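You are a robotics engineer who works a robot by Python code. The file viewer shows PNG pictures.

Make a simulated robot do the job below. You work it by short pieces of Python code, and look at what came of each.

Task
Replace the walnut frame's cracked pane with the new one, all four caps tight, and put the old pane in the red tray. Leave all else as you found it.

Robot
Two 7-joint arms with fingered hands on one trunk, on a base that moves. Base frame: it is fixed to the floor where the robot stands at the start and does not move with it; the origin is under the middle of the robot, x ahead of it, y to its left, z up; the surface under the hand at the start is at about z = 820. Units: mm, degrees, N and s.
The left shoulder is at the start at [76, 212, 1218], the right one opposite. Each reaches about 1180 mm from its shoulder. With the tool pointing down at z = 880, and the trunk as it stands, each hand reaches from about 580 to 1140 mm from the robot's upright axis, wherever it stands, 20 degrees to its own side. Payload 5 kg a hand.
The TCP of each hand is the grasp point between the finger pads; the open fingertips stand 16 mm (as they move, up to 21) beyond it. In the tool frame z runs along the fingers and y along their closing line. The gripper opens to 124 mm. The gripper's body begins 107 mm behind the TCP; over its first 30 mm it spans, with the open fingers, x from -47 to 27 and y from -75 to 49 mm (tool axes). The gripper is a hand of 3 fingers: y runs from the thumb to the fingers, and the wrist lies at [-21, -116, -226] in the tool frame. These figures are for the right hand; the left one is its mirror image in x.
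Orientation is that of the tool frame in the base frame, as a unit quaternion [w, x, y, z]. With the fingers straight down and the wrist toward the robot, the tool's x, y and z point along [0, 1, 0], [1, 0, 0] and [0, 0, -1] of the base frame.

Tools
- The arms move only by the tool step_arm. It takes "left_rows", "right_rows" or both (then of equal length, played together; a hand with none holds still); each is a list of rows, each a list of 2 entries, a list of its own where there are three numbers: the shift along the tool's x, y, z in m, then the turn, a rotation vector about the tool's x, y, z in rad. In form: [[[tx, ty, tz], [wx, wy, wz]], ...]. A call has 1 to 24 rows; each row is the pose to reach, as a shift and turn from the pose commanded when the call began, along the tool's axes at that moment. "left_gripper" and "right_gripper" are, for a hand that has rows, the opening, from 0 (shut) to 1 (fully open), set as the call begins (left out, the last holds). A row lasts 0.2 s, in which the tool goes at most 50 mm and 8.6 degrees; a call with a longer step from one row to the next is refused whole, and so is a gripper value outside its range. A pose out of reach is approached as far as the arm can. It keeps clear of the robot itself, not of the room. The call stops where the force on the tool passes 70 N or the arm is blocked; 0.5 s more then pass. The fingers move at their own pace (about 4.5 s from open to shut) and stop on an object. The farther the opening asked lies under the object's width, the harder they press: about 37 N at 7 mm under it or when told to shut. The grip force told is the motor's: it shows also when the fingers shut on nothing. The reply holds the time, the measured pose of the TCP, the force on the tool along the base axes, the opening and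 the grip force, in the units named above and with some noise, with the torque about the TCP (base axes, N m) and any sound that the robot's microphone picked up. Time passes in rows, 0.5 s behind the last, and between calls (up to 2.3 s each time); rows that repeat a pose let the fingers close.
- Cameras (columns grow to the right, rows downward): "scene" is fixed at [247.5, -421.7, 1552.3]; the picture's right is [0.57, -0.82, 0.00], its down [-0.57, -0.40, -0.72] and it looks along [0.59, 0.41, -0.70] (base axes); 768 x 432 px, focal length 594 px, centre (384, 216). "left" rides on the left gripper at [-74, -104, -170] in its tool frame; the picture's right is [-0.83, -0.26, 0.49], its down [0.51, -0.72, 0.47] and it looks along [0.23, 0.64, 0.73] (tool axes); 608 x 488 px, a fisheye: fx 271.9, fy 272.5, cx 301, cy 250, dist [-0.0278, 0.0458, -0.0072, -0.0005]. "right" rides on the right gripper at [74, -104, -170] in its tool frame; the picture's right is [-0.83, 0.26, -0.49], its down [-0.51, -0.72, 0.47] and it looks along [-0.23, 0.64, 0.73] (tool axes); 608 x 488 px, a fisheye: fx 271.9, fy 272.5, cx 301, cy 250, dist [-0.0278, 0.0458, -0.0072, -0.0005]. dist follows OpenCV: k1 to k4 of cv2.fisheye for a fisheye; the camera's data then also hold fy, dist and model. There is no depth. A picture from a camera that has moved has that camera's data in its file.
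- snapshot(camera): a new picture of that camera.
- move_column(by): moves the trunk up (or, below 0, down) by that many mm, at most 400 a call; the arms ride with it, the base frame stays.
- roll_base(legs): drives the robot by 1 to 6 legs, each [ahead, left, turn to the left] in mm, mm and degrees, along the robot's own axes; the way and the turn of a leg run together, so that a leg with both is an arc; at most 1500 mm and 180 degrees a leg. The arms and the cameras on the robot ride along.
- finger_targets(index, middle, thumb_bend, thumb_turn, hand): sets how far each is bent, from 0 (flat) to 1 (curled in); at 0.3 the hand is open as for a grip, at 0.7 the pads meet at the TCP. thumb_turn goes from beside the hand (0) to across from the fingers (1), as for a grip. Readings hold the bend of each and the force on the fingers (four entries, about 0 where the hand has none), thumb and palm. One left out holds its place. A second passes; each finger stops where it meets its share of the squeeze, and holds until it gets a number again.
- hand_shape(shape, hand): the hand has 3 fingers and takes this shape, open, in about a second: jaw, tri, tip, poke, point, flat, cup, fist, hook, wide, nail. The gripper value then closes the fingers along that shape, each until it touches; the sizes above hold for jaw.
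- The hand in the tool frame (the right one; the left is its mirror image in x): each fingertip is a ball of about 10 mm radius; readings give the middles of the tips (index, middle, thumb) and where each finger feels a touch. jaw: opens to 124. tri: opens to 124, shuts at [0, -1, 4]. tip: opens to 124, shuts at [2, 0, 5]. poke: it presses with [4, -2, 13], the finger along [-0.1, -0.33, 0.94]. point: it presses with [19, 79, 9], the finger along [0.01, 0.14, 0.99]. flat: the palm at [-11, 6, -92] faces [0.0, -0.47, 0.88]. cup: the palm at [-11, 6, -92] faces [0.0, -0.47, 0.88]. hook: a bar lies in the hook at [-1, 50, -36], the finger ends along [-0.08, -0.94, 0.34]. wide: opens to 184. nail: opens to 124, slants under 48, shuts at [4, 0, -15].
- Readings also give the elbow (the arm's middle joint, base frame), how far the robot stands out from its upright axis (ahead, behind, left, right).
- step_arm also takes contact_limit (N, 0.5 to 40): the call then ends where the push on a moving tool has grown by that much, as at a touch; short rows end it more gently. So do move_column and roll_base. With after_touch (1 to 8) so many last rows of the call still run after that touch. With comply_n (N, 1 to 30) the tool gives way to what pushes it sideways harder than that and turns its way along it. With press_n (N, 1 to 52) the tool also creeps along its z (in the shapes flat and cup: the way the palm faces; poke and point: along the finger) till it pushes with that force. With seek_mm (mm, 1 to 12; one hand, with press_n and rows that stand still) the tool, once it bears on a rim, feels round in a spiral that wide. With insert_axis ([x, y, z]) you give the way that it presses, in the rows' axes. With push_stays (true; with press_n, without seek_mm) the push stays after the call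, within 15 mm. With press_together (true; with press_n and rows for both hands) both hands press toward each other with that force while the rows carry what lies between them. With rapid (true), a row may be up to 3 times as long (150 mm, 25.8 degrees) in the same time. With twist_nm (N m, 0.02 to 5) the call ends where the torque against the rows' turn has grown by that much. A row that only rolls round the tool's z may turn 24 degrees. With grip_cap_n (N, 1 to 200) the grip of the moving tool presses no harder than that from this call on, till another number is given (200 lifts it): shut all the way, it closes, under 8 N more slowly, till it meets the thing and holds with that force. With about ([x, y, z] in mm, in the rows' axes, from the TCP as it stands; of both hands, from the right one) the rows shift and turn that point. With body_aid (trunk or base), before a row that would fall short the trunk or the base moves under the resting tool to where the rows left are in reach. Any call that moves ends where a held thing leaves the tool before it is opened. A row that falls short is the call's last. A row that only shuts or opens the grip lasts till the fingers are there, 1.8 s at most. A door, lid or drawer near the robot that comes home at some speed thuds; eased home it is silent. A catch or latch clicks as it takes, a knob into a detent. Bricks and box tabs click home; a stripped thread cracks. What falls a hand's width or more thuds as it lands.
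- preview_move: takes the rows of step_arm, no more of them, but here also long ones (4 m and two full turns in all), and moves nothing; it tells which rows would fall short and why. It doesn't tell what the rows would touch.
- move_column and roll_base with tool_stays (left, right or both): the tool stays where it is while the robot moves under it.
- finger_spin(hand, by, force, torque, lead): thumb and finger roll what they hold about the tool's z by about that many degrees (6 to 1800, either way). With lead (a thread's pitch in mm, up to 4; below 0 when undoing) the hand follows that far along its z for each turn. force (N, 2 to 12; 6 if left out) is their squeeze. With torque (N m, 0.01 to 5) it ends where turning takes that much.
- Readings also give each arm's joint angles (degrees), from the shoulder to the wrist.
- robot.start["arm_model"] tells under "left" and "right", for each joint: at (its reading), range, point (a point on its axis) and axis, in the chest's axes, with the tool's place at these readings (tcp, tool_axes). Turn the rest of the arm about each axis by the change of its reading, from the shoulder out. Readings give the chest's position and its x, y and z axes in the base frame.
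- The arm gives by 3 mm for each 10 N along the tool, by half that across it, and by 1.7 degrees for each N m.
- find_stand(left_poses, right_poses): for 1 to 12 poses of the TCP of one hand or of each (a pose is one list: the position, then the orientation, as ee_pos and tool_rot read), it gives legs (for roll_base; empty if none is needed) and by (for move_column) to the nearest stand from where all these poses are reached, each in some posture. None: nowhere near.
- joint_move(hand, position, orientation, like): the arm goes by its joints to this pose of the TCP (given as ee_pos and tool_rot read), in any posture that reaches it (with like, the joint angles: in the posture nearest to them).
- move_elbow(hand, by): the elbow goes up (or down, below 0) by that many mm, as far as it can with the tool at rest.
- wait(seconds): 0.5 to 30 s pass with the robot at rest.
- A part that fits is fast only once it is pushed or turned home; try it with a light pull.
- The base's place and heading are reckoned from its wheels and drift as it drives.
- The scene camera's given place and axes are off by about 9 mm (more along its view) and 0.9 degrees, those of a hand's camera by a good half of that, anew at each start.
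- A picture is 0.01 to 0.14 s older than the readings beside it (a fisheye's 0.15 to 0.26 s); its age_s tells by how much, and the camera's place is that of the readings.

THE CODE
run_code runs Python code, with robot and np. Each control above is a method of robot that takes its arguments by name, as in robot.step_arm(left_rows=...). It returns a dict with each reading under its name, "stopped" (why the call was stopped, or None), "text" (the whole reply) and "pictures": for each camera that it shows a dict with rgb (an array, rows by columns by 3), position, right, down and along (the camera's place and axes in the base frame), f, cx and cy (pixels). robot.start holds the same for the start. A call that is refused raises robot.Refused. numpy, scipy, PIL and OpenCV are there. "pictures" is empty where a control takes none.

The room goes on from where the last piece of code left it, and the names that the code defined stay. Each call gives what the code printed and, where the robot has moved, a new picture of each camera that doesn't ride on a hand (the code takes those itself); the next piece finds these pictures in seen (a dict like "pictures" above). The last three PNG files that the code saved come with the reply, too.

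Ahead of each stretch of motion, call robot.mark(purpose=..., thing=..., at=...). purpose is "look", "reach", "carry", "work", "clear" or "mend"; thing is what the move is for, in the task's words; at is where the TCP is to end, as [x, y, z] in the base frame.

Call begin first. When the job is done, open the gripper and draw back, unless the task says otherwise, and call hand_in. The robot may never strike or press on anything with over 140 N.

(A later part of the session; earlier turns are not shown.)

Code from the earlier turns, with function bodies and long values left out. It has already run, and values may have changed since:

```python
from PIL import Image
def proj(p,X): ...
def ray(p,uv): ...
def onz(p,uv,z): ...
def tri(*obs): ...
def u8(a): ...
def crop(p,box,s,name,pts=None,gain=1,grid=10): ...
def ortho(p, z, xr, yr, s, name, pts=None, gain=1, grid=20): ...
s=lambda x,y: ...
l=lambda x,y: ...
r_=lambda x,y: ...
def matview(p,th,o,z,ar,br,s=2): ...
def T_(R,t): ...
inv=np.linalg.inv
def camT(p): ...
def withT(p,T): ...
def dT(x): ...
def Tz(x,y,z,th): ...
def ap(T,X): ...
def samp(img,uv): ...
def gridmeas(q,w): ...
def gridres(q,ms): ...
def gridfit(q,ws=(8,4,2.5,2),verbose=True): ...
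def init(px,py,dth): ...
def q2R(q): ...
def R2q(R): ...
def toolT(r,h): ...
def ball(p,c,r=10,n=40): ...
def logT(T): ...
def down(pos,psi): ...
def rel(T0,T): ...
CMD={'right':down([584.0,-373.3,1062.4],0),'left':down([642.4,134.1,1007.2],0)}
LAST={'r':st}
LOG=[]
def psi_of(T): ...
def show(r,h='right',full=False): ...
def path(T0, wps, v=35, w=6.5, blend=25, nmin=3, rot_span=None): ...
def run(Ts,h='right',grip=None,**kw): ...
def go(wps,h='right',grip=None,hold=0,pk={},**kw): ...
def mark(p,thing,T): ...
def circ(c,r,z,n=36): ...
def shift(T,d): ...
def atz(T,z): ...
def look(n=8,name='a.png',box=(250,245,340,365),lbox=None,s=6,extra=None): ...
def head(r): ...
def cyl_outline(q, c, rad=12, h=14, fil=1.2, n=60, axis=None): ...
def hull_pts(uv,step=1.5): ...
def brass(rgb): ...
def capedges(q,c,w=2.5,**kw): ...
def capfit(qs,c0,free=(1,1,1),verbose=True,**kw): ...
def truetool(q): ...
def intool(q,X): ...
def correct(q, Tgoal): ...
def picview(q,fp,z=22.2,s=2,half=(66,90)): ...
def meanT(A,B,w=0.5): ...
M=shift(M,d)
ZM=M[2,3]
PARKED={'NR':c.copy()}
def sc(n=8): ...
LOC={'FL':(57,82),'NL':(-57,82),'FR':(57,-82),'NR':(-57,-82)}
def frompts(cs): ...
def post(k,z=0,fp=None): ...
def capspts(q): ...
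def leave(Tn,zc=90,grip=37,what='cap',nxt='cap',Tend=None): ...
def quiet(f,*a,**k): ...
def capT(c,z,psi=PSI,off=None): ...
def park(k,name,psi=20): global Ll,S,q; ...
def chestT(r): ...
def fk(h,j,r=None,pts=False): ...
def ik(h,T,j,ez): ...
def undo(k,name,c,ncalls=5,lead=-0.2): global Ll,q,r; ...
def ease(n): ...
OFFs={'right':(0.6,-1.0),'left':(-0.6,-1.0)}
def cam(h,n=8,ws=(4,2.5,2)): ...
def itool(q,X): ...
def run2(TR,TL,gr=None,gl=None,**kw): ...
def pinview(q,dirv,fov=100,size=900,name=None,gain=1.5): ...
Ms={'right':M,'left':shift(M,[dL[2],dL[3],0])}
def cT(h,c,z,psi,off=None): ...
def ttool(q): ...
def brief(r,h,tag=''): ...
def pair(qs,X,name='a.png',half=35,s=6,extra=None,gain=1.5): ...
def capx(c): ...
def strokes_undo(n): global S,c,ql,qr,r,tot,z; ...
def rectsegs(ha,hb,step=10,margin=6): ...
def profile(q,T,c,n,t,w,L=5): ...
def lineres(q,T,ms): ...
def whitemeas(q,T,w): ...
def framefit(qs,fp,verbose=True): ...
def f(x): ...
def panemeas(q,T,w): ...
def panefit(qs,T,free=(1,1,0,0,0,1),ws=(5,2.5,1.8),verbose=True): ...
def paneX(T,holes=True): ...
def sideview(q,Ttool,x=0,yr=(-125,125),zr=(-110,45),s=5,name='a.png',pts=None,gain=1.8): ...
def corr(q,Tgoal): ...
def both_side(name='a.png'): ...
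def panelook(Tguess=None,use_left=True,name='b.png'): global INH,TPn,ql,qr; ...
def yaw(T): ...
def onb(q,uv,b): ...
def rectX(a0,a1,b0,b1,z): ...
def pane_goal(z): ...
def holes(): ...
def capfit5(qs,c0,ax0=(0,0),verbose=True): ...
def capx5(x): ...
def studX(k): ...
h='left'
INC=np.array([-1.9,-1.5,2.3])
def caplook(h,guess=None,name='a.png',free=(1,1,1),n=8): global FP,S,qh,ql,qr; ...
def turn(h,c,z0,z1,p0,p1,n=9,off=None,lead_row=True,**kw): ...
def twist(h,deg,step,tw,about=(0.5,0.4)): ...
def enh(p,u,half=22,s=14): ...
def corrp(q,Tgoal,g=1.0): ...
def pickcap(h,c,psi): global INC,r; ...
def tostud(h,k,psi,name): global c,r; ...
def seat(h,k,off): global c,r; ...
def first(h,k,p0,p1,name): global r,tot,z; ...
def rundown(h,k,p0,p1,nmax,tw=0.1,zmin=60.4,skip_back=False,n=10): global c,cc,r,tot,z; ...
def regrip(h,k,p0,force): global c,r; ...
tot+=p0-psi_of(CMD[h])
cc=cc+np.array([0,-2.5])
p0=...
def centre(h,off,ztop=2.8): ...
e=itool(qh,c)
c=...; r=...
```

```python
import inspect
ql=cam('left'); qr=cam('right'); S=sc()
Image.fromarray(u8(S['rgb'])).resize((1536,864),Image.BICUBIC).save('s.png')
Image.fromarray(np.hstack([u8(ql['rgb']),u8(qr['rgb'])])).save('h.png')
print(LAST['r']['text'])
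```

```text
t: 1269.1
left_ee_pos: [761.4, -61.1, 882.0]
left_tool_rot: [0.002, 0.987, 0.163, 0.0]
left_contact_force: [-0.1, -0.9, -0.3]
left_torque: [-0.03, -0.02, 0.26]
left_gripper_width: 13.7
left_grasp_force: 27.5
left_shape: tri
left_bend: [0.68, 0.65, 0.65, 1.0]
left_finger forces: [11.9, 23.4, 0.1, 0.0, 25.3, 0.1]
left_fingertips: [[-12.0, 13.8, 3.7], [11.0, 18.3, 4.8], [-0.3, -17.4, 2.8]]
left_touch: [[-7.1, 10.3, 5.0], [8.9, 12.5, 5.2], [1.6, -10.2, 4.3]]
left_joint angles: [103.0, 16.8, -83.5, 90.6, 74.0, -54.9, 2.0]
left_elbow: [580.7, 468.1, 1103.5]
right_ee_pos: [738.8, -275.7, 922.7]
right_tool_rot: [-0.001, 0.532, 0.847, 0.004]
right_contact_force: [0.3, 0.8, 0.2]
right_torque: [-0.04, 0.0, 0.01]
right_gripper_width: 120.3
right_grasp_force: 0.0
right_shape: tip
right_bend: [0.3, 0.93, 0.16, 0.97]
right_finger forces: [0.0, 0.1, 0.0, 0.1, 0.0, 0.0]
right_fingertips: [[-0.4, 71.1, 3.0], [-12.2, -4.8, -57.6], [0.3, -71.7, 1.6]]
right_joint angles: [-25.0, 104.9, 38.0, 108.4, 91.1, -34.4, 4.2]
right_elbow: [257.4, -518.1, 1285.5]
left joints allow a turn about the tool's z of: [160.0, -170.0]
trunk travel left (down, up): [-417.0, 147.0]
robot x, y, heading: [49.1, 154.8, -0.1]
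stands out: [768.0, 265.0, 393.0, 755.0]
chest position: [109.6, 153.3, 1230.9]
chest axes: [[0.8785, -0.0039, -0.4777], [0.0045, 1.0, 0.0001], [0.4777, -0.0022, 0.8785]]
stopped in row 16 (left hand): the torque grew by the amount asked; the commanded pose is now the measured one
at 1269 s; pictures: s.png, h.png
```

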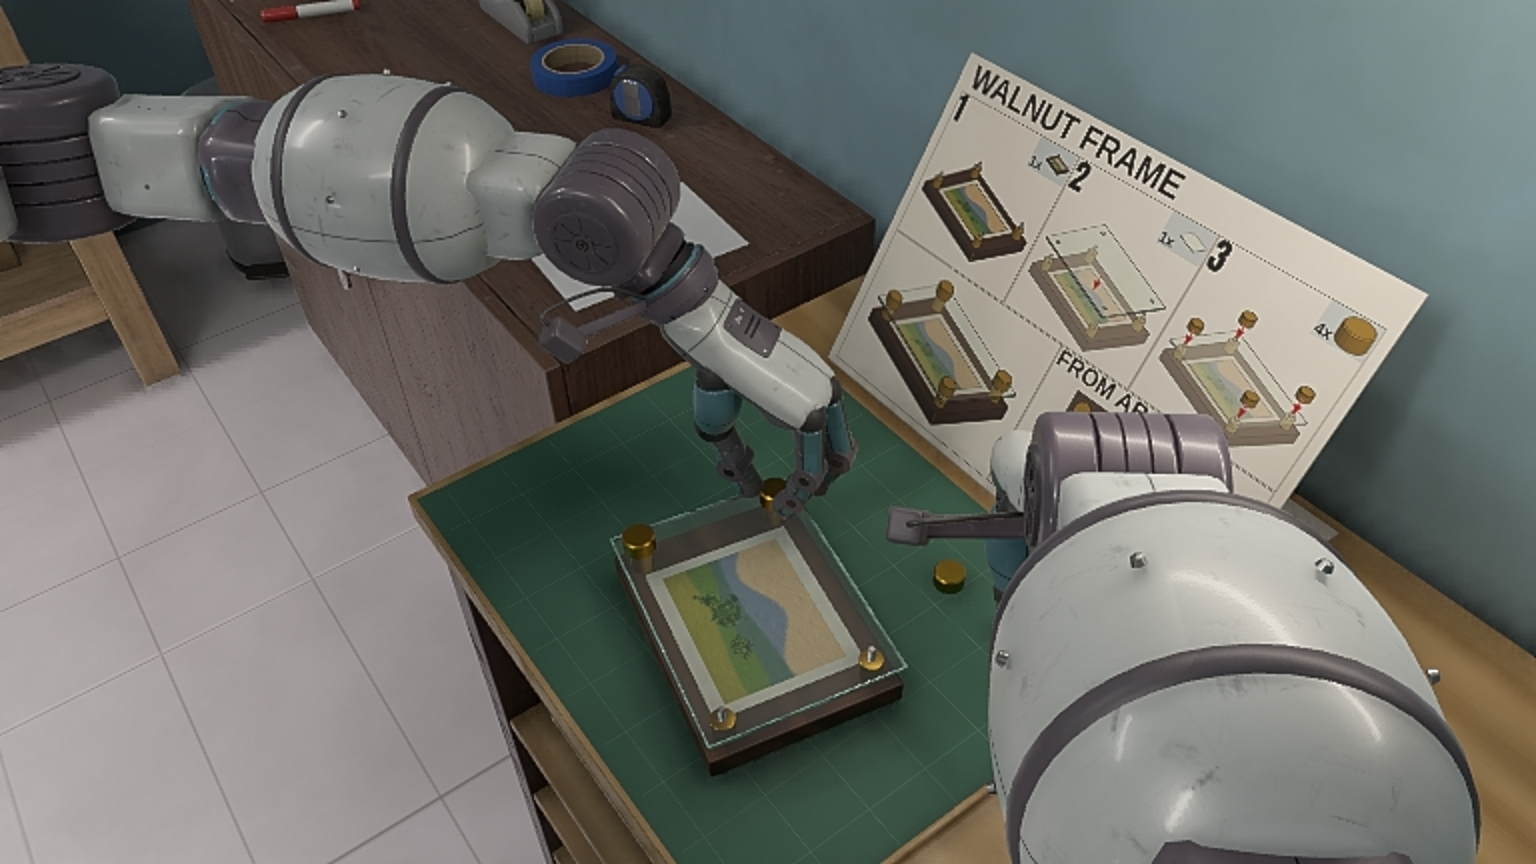

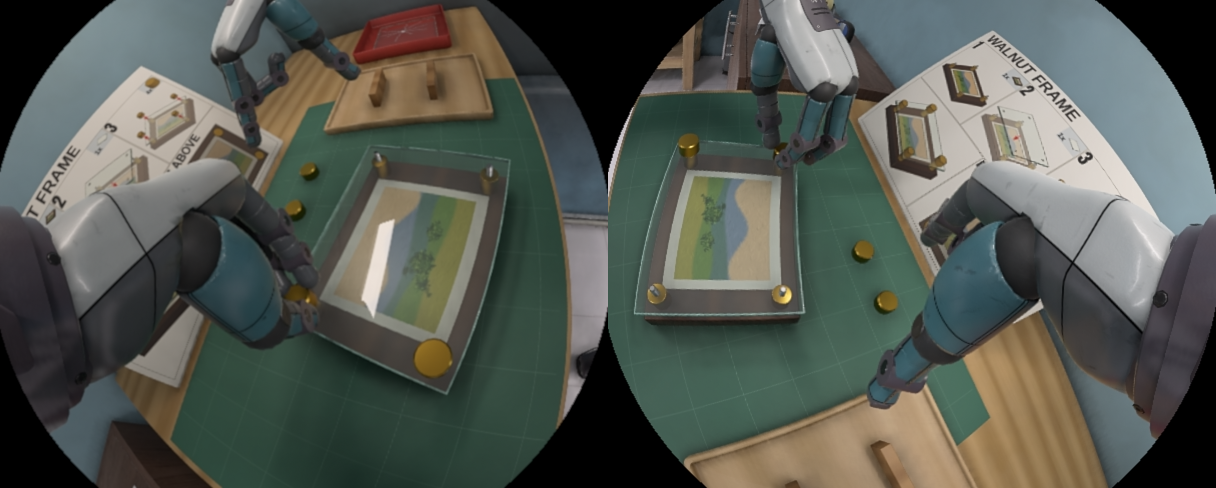

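```python
seen_t=set()
for r_ in LOG:
    if r_['t'] in seen_t: continue
    seen_t.add(r_['t'])
    for h_ in ('left','right'):
        if abs(r_[h_+'_torque'][2])>=0.06: print(r_['t'],h_,r_[h_+'_torque'],r_[h_+'_grasp_force'],r_[h_+'_shape'],'psi %.1f'%psi_of(toolT(r_,h_)),(r_['stopped'] or '')[:70])
    ex=[l for l in r_['text'].split('\n') if any(s in l for s in ('roll','spin','torque grew','sound','N m'))]
    if ex and r_['t']<700: print('    ',r_['t'],[e[:200] for e in ex])
print(LOC,{k:post(k) for k in LOC},PARKED)
print(Ms['right']@inv(M),Ms['left']@inv(M))
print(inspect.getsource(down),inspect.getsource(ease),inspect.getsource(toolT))
```

```text
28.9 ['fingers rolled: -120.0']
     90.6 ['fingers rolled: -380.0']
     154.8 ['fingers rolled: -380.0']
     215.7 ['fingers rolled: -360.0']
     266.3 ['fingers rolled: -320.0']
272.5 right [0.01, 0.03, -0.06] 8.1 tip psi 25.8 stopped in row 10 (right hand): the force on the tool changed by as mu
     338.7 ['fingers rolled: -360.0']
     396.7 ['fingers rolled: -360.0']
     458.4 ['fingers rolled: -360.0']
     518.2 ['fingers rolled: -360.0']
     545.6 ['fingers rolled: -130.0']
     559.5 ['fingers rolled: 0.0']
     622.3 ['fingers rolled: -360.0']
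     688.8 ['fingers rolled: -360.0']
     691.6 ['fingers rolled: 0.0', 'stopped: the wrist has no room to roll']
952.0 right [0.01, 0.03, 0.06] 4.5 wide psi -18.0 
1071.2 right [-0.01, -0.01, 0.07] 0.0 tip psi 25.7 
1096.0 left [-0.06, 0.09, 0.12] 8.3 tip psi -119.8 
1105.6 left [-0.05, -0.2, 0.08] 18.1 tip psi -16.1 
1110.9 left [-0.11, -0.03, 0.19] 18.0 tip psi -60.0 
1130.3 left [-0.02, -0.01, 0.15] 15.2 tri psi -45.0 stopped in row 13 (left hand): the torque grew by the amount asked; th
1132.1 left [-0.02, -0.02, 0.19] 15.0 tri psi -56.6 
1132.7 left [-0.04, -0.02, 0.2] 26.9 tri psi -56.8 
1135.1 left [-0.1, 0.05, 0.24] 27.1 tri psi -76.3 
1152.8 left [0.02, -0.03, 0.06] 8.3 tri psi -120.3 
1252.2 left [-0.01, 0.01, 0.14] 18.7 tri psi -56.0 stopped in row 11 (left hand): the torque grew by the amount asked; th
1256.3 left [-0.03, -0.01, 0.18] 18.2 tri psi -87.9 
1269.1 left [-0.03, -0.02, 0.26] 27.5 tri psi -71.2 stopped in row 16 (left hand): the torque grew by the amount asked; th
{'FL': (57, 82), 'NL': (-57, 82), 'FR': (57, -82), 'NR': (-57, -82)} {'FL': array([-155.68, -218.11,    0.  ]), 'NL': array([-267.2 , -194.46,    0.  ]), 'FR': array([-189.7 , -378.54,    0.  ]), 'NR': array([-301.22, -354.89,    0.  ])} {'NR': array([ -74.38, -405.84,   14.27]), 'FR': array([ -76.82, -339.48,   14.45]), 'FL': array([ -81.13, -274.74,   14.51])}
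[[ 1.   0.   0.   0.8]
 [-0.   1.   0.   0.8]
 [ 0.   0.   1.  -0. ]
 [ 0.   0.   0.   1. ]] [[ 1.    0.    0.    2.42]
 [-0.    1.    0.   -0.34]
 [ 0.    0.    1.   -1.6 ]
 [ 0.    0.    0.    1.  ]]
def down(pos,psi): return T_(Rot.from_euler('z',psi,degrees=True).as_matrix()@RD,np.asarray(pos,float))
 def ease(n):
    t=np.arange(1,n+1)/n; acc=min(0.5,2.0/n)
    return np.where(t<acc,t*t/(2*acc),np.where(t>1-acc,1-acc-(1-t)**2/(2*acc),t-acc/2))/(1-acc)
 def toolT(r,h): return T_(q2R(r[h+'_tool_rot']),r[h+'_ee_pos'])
at 1269 s; pictures: none, as the robot has not moved
```

```python
seen_t=set()
for r_ in LOG:
    if r_['t'] in seen_t or r_['t']>100: continue
    seen_t.add(r_['t']); brief(r_,'right')
print('----')
def pv(h,Ts):
    r_=robot.preview_move(**{h+'_rows':[rel(CMD[h],T) for T in Ts]})
    print(r_['text'][:900] if isinstance(r_,dict) else r_)
off=(0,0.6)
for k in ('FR','NR'):
    print(k)
    pv('right',[cT('right',PARKED[k],42,50,off),cT('right',PARKED[k],16.7,50,off),cT('right',PARKED[k],98,50,off),cT('right',post(k),98,70,off)]+[cT('right',post(k),62,p,off) for p in (100,90,80,60,40,20,0,-20,-30,-40)])
print(robot.start['arm_model']['right'])
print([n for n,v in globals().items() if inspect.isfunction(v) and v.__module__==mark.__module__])
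```

```text
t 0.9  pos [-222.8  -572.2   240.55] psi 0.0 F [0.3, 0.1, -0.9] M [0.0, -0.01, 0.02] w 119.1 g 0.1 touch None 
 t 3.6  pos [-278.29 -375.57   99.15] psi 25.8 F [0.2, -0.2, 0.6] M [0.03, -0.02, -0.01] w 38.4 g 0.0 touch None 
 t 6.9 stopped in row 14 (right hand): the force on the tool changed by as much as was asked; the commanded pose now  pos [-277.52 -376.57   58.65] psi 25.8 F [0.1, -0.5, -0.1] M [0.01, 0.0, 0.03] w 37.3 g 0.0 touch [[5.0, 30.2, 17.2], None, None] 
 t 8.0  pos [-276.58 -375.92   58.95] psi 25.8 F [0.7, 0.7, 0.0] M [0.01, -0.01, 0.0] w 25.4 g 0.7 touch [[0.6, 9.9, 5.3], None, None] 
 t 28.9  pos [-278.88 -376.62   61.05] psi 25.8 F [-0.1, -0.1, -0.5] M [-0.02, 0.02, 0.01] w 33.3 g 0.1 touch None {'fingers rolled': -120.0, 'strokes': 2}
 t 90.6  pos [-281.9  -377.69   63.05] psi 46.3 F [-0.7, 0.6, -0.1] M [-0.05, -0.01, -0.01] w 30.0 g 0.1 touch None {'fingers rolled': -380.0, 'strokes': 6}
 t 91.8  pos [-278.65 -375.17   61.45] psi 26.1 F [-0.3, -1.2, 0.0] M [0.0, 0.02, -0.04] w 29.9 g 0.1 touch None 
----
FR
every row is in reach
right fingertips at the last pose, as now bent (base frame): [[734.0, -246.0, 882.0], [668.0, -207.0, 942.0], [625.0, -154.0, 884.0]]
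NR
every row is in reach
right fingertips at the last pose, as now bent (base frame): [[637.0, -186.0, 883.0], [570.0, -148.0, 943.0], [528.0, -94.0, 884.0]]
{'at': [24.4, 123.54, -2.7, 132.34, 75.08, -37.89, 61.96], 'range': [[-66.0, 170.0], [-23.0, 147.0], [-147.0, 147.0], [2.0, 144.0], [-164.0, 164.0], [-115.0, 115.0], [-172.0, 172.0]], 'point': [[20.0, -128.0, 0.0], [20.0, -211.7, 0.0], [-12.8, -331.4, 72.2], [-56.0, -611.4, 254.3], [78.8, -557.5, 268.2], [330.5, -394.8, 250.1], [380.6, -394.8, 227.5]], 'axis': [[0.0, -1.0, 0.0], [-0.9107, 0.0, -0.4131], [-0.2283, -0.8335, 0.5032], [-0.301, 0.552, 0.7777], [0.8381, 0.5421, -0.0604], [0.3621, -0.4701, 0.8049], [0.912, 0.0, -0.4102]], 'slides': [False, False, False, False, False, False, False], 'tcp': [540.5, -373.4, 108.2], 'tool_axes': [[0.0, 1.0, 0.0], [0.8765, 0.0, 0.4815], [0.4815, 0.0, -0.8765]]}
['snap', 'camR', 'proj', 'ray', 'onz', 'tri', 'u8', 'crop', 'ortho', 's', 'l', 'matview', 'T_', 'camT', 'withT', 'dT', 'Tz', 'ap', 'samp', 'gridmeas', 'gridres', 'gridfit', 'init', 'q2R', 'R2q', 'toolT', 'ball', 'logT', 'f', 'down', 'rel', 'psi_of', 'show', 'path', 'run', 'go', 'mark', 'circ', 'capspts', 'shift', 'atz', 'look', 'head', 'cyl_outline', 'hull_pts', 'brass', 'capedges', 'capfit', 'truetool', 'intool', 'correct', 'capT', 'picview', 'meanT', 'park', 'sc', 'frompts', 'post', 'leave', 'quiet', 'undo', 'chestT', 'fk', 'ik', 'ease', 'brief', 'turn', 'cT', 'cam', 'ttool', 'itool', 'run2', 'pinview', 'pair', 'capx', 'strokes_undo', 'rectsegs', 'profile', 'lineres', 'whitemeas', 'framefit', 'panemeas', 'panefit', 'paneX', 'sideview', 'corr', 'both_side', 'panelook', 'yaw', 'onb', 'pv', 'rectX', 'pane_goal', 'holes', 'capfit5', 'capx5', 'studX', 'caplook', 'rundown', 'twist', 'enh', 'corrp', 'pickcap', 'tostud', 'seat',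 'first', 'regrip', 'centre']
at 1269 s; pictures: scene
```

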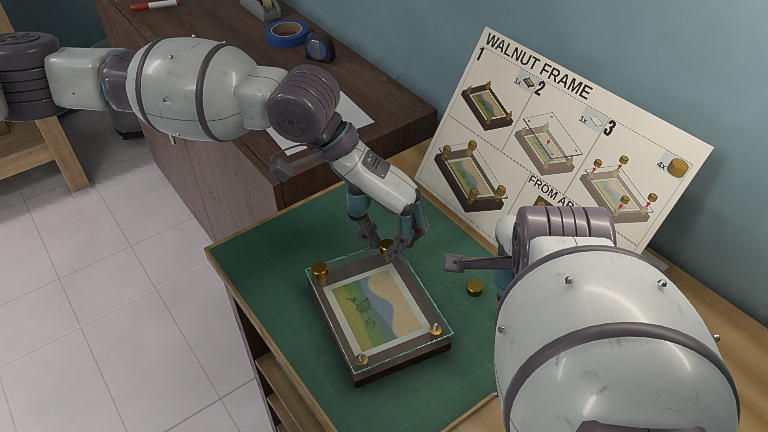

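```python
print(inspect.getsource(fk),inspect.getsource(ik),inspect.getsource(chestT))
seen_t=set()
for r_ in LOG:
    if r_['t'] in seen_t or r_['t']<1135: continue
    seen_t.add(r_['t']); brief(r_,'left')
```

```text
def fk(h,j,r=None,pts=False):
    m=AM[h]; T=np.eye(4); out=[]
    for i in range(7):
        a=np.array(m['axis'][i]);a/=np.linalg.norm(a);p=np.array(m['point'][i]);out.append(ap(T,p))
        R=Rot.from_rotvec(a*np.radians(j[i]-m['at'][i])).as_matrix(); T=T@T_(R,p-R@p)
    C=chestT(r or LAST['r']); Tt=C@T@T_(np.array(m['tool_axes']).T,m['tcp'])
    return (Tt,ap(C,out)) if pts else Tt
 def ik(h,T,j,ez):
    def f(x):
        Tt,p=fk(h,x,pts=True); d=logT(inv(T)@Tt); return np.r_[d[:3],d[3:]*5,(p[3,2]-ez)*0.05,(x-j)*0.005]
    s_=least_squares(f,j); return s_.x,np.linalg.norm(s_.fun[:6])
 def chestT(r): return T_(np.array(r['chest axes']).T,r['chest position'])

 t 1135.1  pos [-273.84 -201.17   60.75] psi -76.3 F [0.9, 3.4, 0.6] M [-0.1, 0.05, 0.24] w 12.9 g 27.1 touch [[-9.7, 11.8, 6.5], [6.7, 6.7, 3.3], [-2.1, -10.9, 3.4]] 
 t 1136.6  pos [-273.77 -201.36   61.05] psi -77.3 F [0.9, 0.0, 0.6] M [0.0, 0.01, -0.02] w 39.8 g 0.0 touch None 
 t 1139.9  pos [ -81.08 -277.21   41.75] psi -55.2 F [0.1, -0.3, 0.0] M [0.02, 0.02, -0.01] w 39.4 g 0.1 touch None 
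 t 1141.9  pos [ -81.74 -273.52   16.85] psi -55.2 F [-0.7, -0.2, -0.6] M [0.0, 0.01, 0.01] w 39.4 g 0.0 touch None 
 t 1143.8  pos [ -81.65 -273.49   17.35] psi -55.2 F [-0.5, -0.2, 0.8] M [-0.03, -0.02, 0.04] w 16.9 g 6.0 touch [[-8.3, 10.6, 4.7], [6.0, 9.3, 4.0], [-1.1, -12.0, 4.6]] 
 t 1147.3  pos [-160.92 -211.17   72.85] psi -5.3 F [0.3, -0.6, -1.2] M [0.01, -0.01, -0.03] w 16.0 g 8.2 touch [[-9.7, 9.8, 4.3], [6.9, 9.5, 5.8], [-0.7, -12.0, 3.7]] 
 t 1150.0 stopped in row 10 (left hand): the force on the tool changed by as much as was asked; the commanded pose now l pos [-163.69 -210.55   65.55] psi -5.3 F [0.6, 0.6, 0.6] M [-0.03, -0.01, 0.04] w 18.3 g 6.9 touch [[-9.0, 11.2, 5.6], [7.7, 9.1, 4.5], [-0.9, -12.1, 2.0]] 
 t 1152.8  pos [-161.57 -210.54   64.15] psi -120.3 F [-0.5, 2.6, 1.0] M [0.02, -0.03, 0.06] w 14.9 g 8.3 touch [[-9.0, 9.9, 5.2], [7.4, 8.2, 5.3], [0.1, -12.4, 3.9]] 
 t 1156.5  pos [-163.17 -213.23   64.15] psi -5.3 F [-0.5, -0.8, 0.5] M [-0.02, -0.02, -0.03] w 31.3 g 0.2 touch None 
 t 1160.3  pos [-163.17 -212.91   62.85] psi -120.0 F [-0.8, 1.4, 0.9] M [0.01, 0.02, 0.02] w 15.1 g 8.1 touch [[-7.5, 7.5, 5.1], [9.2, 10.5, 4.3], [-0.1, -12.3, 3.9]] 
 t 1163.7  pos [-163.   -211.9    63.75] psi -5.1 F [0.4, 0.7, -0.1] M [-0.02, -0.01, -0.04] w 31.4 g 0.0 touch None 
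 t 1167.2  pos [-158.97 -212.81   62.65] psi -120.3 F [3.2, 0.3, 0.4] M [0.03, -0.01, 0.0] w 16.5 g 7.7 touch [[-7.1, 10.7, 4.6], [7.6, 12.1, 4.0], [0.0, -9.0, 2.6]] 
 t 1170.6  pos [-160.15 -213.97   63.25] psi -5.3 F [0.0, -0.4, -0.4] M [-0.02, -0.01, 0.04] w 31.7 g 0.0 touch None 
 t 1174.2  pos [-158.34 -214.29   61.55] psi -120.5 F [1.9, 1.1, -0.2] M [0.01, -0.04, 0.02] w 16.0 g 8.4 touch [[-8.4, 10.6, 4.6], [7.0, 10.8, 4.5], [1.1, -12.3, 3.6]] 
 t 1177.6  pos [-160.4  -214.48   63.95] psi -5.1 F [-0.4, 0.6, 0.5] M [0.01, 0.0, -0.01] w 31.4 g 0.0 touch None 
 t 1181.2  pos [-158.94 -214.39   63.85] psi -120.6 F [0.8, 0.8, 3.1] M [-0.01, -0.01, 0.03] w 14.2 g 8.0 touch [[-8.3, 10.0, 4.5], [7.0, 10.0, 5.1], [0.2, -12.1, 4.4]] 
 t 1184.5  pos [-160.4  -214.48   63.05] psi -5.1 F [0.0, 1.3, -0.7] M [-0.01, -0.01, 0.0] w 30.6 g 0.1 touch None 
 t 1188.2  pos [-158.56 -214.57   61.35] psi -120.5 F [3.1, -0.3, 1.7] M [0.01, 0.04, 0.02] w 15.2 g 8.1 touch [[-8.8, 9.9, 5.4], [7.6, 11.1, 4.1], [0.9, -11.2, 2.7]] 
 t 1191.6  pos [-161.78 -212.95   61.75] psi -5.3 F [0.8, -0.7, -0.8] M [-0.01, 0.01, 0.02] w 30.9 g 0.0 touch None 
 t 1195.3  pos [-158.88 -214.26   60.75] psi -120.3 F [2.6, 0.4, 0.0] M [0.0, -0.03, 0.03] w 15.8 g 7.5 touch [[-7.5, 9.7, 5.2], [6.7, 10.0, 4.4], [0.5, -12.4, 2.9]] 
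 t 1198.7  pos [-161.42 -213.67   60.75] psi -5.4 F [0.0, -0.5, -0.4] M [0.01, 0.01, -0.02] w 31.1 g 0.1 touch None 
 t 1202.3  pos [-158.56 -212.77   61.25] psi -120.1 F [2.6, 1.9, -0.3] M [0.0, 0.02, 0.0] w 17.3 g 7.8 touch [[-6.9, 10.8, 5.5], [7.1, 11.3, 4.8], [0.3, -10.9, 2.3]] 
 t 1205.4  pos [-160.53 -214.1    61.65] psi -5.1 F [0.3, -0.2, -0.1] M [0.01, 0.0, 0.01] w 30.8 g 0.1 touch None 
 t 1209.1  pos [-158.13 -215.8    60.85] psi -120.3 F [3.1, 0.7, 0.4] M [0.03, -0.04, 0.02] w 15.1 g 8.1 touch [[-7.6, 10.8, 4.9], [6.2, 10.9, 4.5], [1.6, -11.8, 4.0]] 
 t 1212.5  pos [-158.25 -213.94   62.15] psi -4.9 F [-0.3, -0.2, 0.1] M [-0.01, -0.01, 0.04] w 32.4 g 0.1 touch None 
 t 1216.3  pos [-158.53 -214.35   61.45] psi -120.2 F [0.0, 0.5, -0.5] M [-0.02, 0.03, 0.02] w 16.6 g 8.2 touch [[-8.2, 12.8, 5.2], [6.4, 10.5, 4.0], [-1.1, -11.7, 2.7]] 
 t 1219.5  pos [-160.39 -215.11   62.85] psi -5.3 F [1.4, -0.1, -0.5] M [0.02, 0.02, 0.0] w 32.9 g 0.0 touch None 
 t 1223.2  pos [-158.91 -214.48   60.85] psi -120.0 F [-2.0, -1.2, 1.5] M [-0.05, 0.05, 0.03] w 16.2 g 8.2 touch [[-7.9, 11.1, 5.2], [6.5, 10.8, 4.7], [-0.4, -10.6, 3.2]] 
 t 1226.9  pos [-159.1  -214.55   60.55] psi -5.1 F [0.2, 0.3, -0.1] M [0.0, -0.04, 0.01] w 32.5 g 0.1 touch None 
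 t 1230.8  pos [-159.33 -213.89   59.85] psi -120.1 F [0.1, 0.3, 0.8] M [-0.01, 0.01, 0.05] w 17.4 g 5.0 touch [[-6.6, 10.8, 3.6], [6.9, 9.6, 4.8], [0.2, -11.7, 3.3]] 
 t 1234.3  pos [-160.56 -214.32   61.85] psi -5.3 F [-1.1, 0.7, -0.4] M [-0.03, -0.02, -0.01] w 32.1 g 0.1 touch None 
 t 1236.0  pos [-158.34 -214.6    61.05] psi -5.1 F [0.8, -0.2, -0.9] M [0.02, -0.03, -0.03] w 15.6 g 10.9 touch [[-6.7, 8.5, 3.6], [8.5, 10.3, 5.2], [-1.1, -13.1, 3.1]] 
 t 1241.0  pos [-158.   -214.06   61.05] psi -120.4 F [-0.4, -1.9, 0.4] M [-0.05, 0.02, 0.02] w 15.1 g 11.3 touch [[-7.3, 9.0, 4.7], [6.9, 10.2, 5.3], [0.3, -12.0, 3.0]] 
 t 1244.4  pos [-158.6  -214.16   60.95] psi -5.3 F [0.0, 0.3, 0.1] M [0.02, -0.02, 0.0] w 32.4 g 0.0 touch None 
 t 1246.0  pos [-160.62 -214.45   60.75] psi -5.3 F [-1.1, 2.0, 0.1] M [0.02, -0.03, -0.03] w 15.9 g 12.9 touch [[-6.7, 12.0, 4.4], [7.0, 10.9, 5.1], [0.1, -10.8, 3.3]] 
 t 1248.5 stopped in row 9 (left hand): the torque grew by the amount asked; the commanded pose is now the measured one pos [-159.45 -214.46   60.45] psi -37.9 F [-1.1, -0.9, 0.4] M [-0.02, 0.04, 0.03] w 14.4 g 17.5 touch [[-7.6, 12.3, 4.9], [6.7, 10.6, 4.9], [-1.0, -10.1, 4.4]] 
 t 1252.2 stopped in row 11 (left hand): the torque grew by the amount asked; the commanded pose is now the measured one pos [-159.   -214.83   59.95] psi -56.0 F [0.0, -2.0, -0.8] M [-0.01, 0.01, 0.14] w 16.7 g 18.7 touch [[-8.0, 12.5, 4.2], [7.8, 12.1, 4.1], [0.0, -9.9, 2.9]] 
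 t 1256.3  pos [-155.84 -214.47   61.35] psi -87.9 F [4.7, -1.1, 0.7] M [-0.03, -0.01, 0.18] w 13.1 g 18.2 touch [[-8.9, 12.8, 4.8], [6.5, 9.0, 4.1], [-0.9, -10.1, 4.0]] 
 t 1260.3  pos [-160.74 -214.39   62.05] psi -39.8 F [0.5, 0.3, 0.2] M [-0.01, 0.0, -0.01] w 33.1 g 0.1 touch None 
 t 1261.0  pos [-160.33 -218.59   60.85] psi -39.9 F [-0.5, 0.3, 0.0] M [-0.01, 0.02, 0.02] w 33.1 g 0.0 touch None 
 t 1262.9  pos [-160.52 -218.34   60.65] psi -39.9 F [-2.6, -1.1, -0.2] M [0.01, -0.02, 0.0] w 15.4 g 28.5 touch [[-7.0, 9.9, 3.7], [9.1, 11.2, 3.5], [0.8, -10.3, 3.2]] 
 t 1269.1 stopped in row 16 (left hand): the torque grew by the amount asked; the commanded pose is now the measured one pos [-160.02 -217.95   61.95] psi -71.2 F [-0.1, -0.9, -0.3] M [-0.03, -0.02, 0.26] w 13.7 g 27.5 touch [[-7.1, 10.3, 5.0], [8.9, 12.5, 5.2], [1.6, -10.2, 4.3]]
at 1269 s; pictures: none, as the robot has not moved
```

```python
j0=np.array(LAST['r']['right_joint angles']); off=(0,0.6)
TL=CMD['left']
def body(T,h):
    sx=1 if h=='right' else -1
    return ap(T,[[74*sx,-104,-170],[-21*sx,-116,-226],[0,40,-60],[0,-50,-80],[0,0,-130]])
BL=body(TL,'left'); _,pl=fk('left',LAST['r']['left_joint angles'],pts=True)
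BL=np.vstack([BL,pl[4:],0.5*(pl[4]+pl[5])])
for nm,c_,z_,ps in (('capFR',PARKED['FR'],17,(26,40,55,70)),('capNR',PARKED['NR'],17,(26,40,55,70)),('FR',post('FR'),62,(120,105,90,70,50,30,10,-10,-25)),('NR',post('NR'),62,(120,105,90,70,50,30,10,-10,-25))):
    j=j0.copy()
    for p in ps:
        T=cT('right',c_,z_,p,off); j,e_=ik('right',T,j,1260); _,pp=fk('right',j,pts=True)
        D=np.linalg.norm(body(T,'right')[:,None]-BL[None],axis=2)
        print(nm,p,j.round(0),round(e_,1),'elbow',ap(inv(M),pp[3]).round(0),'min d',D.min(1).round(0),'cam',ap(inv(M),body(T,'right')[0]).round(0))
```

```text
capFR 26 [-47. 117.  51. 102.  78. -28.  19.] 0.0 elbow [-398. -741.  438.] min d [148. 224. 113. 130. 110.] cam [-202. -361.  187.]
capFR 40 [-47. 117.  51.  98. 104. -27. -16.] 0.0 elbow [-393. -735.  438.] min d [168. 236. 104. 139. 110.] cam [-193. -391.  187.]
capFR 55 [-48. 119.  52.  92. 126. -33. -48.] 0.0 elbow [-382. -722.  438.] min d [188. 245.  95. 147. 110.] cam [-176. -419.  187.]
capFR 70 [-49. 122.  52.  87. 139. -43. -71.] 0.0 elbow [-367. -702.  438.] min d [205. 252.  88. 153. 110.] cam [-151. -442.  187.]
capNR 26 [-43. 111.  47. 101.  88. -27.   6.] 0.0 elbow [-430. -774.  438.] min d [202. 282. 161. 195. 169.] cam [-200. -427.  187.]
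capNR 40 [-44. 112.  48.  96. 113. -29. -29.] 0.0 elbow [-423. -767.  438.] min d [226. 294. 152. 204. 169.] cam [-191. -457.  187.]
capNR 55 [-46. 115.  49.  91. 132. -36. -57.] 0.0 elbow [-409. -753.  438.] min d [249. 304. 144. 211. 170.] cam [-173. -486.  187.]
capNR 70 [-47. 118.  49.  85. 141. -46. -77.] 0.0 elbow [-391. -732.  438.] min d [269. 309. 138. 216. 170.] cam [-149. -509.  187.]
FR 120 [ -49.  118.   59.   94.  134.  -74. -103.] 0.0 elbow [-386. -727.  438.] min d [278. 251. 134. 164. 158.] cam [-158. -502.  232.]
FR 105 [-47. 115.  57.  97. 134. -65. -91.] 0.0 elbow [-406. -750.  438.] min d [286. 269. 124. 174. 158.] cam [-191. -506.  232.]
FR 90 [-45. 111.  55. 101. 131. -56. -78.] 0.0 elbow [-428. -772.  438.] min d [290. 282. 115. 182. 158.] cam [-224. -501.  232.]
FR 70 [-40. 107.  51. 107. 122. -44. -56.] 0.0 elbow [-456. -797.  438.] min d [288. 294. 105. 189. 158.] cam [-264. -481.  232.]
FR 50 [-36. 104.  46. 114. 103. -35. -24.] 0.0 elbow [-478. -813.  438.] min d [269. 298. 101. 192. 158.] cam [-295. -449.  232.]
FR 30 [-33. 103.  43. 120.  74. -34.  18.] 0.0 elbow [-488. -821.  438.] min d [230. 295. 104. 191. 158.] cam [-313. -409.  232.]
FR 10 [-34. 103.  44. 125.  53. -44.  54.] 0.0 elbow [-483. -817.  438.] min d [187. 278. 112. 185. 158.] cam [-317. -364.  232.]
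FR -10 [-39. 106.  49. 128.  44. -58.  80.] 0.0 elbow [-462. -802.  438.] min d [143. 244. 124. 175. 158.] cam [-304. -322.  232.]
FR -25 [-43. 110.  53. 128.  43. -70.  96.] 0.0 elbow [-439. -782.  438.] min d [113. 216. 134. 165. 158.] cam [-286. -294.  232.]
NR 120 [-45. 112.  56. 113. 128. -66. -92.] 0.0 elbow [-421. -765.  438.] min d [287. 223. 190. 190. 179.] cam [-270. -478.  232.]
NR 105 [-42. 109.  53. 116. 126. -58. -80.] 0.0 elbow [-444. -787.  438.] min d [302. 249. 182. 203. 179.] cam [-303. -482.  232.]
NR 90 [-38. 105.  48. 119. 122. -49. -66.] 0.0 elbow [-468. -806.  438.] min d [301. 272. 177. 216. 179.] cam [-336. -477.  232.]
NR 70 [-30. 102.  39. 125. 108. -39. -41.] 0.0 elbow [-497. -827.  438.] min d [293. 296. 173. 230. 179.] cam [-376. -458.  232.]
NR 50 [-21.  99.  30. 130.  84. -34.  -4.] 0.0 elbow [-516. -839.  438.] min d [276. 298. 168. 240. 179.] cam [-407. -426.  232.]
NR 30 [-18.  99.  26. 136.  57. -38.  36.] 0.0 elbow [-520. -841.  438.] min d [250. 293. 161. 235. 179.] cam [-425. -385.  232.]
NR 10 [-26. 101.  33. 140.  41. -51.  68.] 0.0 elbow [-503. -831.  438.] min d [218. 279. 159. 226. 179.] cam [-428. -341.  232.]
NR -10 [-37. 105.  44. 143.  36. -68.  92.] 0.0 elbow [-468. -807.  438.] min d [179. 257. 162. 213. 179.] cam [-416. -298.  232.]
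NR -25 [-43. 110.  49. 143.  38. -80. 108.] 0.0 elbow [-436. -780.  438.] min d [147. 236. 169. 203. 178.] cam [-398. -270.  232.]
at 1269 s; pictures: none, as the robot has not moved
```

```python
h='right'; k='NR'; OFFs['right']=(0,0.6)
cFL=capfit([ql,qr,S],[*post('FL')[:2],57.5]); print('FL in left tool',itool(ql,cFL))
c=capfit([ql,qr],PARKED[k]); PSI=48
mark('reach','cap for the near right post',cT(h,c,16.7,PSI))
r=robot.hand_shape(shape='tri',hand='right'); show(r,'right'); brief(r,'left','L')
Th=cT(h,c,42,PSI)
TR=path(CMD[h],[atz(Th,ZM+80),Th],v=9,w=3,blend=20); TR+= [TR[-1]]*3
A=dT([0.5,0.4,0,0,0,0]); TLs=[CMD['left']@A@dT([0,0,0,0,0,-9*u])@inv(A) for u in ease(10)]
print(len(TR))
r=quiet(run2,TR,TLs,gr=38/124); brief(r,'right','R'); brief(r,'left','L')
c=caplook(h,c)
print('FL in left tool',itool(ql,capfit([ql,qr,S],cFL)))
Image.fromarray(np.hstack([u8(ql['rgb']),u8(qr['rgb'])])).save('h.png')
```

```text
cap [-156.   -217.95   56.83] [37, 13, 23] 0.24
FL in left tool [3.29 1.97 4.31]
cap [ -74.19 -405.74   13.81] [40, 49] 0.17
t 1270.0 stop: None | pos [738.9, -275.7, 922.6] psi 25.73 tilt [0.15 0.45] F [0.6, -0.1, -0.1] M [-0.03, 0.01, 0.01] w 115.7 g 0.0
   tips [[11.5, 70.8, 4.1], [-13.1, 64.7, 5.7], [0.3, -71.7, 1.6]] ff [0.0, 0.0, 0.1, 0.0, 0.0, 0.1] bend [0.31, 0.35, 0.21, 1.0]
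    {'left_touch': [[-6.5, 10.1, 4.5], [8.5, 13.5, 5.2], [2.0, -9.8, 3.9]]}
L t 1270.0  pos [-160.06 -217.86   61.95] psi -71.5 F [0.7, -1.3, -0.4] M [0.0, -0.01, 0.2] w 13.7 g 28.3 touch [[-6.5, 10.1, 4.5], [8.5, 13.5, 5.2], [2.0, -9.8, 3.9]] 
15
R t 1273.3  pos [ -73.12 -404.95   44.35] psi 47.7 F [0.3, -0.8, 0.6] M [-0.03, -0.04, 0.01] w 35.8 g 0.1 touch None 
L t 1273.3  pos [-161.42 -219.71   61.15] psi -62.7 F [-1.4, -1.3, 0.0] M [0.02, -0.01, 0.0] w 14.8 g 27.9 touch [[-6.2, 8.8, 3.5], [9.7, 13.1, 5.3], [2.5, -10.2, 3.7]] 
   cap [ -74.11 -405.82   13.64] in tool [-0.1  -1.54 30.99] frame [-230.73 -282.7   -14.15]
cap [-155.61 -217.06   56.49] [40, 0, 23] 0.29
FL in left tool [4.62 2.17 4.46]
at 1273 s; pictures: scene, a.png, h.png
```

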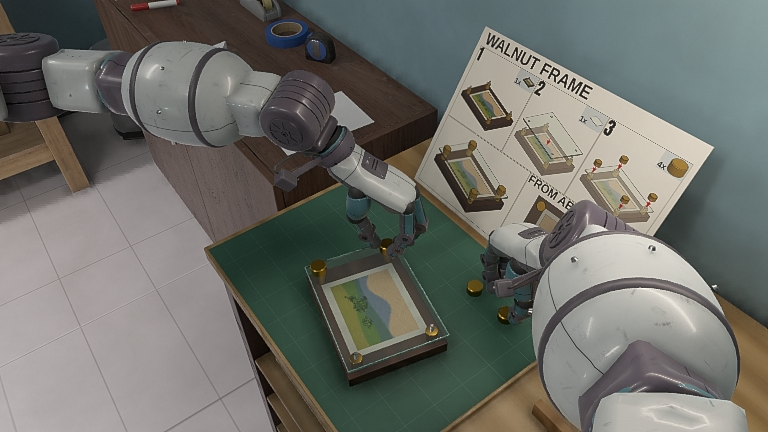

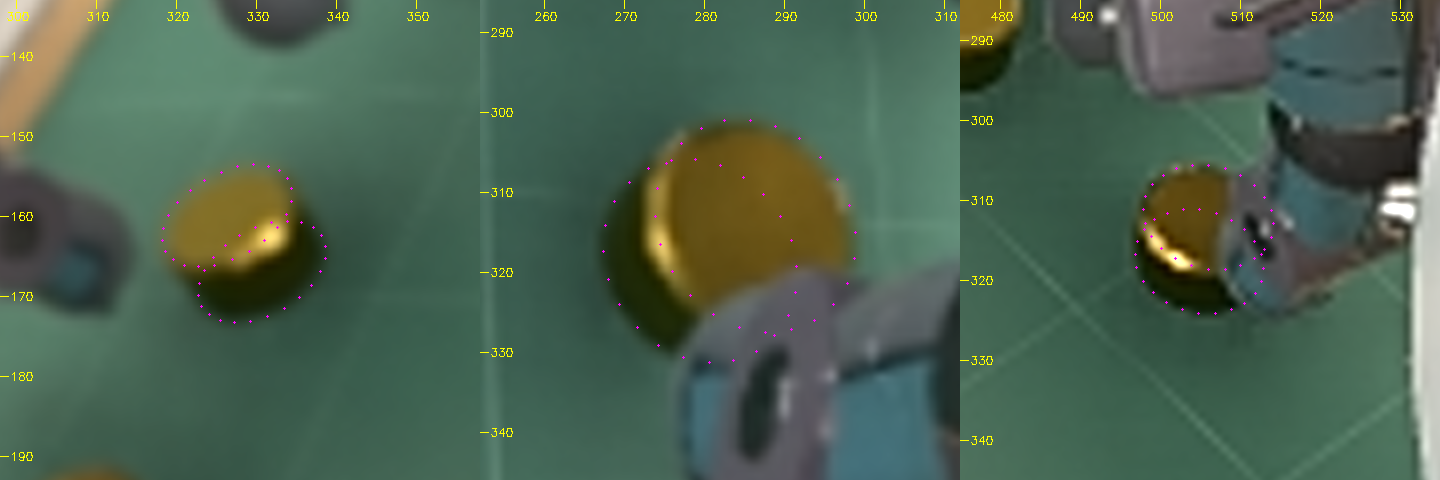

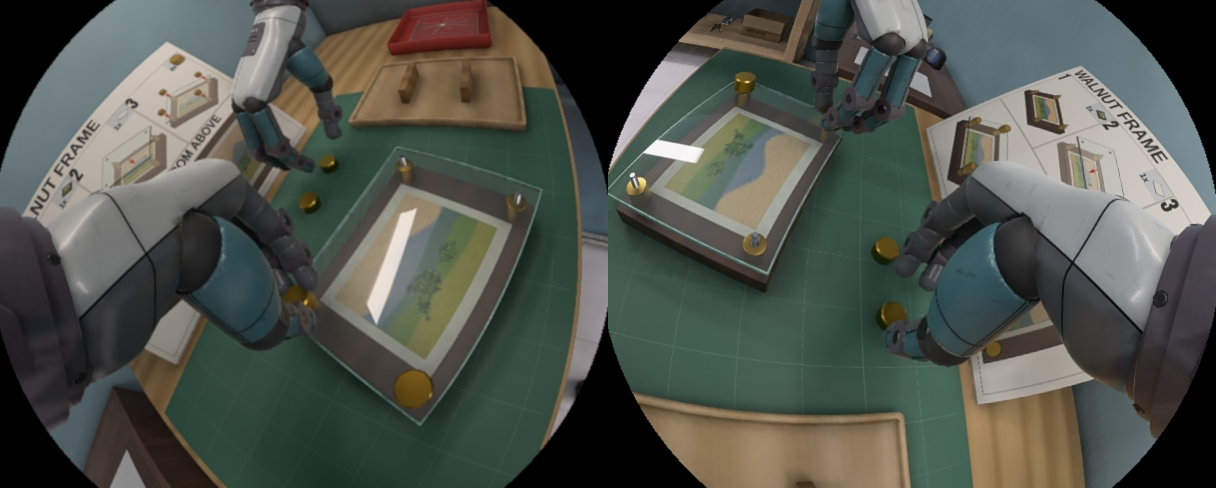

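```python
ok=pickcap(h,c,PSI); print(ok,INC)
brief(r,'left','L')
if ok:
    tostud(h,k,112,'cap for the near right post'); brief(r,'left','L'); print(r['right_joint angles'],r['right_elbow'])
Image.fromarray(np.hstack([u8(ql['rgb']),u8(qr['rgb'])])).save('h.png')
```

```text
t 1275.4 stop: None | pos [777.6, -265.0, 838.0] psi 47.69 tilt [0.02 0.36] F [-0.1, 0.1, -0.1] M [0.0, -0.02, -0.01] w 35.8 g 0.1
   tips [[12.2, 29.0, 4.9], [-11.5, 29.2, 5.0], [0.9, -29.4, 4.0]] ff [0.1, 0.1, 0.0, 0.0, 0.1, 0.1] bend [0.57, 0.58, 0.59, 1.0]
    {'left_touch': [[-6.6, 8.9, 3.9], [10.2, 12.9, 4.9], [2.2, -9.6, 4.2]], "right joints allow a turn about the tool's z of": [10.0, -150.0]}
t 1277.2 stop: None | pos [777.6, -265.1, 838.1] psi 47.69 tilt [0.02 0.36] F [-0.4, -0.3, -0.3] M [0.04, -0.02, 0.05] w 15.4 g 6.1
   tips [[13.1, 16.0, 5.1], [-12.3, 19.4, 4.9], [0.1, -19.9, 3.2]] ff [2.5, 2.3, 0.0, 0.0, 5.1, 0.0] bend [0.66, 0.64, 0.64, 1.0]
    {'left_mean force': [-0.01, -0.64, -0.12], 'left_touch': [[-6.2, 9.8, 3.2], [10.2, 13.3, 4.1], [1.1, -10.4, 4.2]], 'right_mean force': [-0.03, -0.09, 0.22], 'right_touch': [[7.0, 8.9, 5.6], [-8.5, 10.8, 5.7], [-0.6, -11.0, 4.5]], "right joints allow a turn about the tool's z of": [10.0, -150.0]}
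   cap [ -73.35 -405.19   13.57] in tool [-0.79  0.79  3.22] frame [-230.74 -282.69  -14.15]
True [-0.79  0.79  3.22]
L t 1277.2  pos [-161.49 -219.21   61.05] psi -63.2 F [-0.9, -0.8, 0.3] M [0.04, 0.0, -0.21] w 15.5 g 28.4 touch [[-6.2, 9.8, 3.2], [10.2, 13.3, 4.1], [1.1, -10.4, 4.2]] 
t 1281.2 stop: None | pos [580.2, -131.8, 895.7] psi 111.68 tilt [0.27 0.4 ] F [-0.4, -0.4, -0.7] M [0.0, -0.01, -0.02] w 14.9 g 7.9
   tips [[13.4, 13.9, 4.8], [-13.0, 18.8, 4.0], [0.3, -18.7, 4.5]] ff [3.5, 3.7, 0.0, 0.1, 7.0, 0.0] bend [0.67, 0.65, 0.65, 1.0]
    {'left_mean force': [1.34, 0.86, 0.17], 'left_touch': [[-7.0, 10.6, 4.2], [12.1, 12.8, 3.8], [0.2, -8.9, 2.6]], 'right_mean force': [0.13, -0.04, -0.62], 'right_touch': [[6.8, 10.3, 4.9], [-8.7, 11.9, 5.1], [-1.1, -11.2, 4.4]], "right joints allow a turn about the tool's z of": [200.0, -130.0]}
   cap [-305.93 -341.52   71.57] in tool [-1.41  1.35  3.13] frame [-230.75 -282.83  -14.15]
off stud [ 0.14  6.88 71.57]
L t 1281.2  pos [-161.06 -218.32   60.75] psi -62.9 F [2.2, 1.6, -0.4] M [-0.02, 0.06, -0.11] w 15.6 g 28.1 touch [[-7.0, 10.6, 4.2], [12.1, 12.8, 3.8], [0.2, -8.9, 2.6]] 
[-43.9, 110.2, 55.9, 115.4, 127.3, -61.8, -84.2] [314.6, -497.1, 1265.5]
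at 1281 s; pictures: scene, a.png, h.png
```

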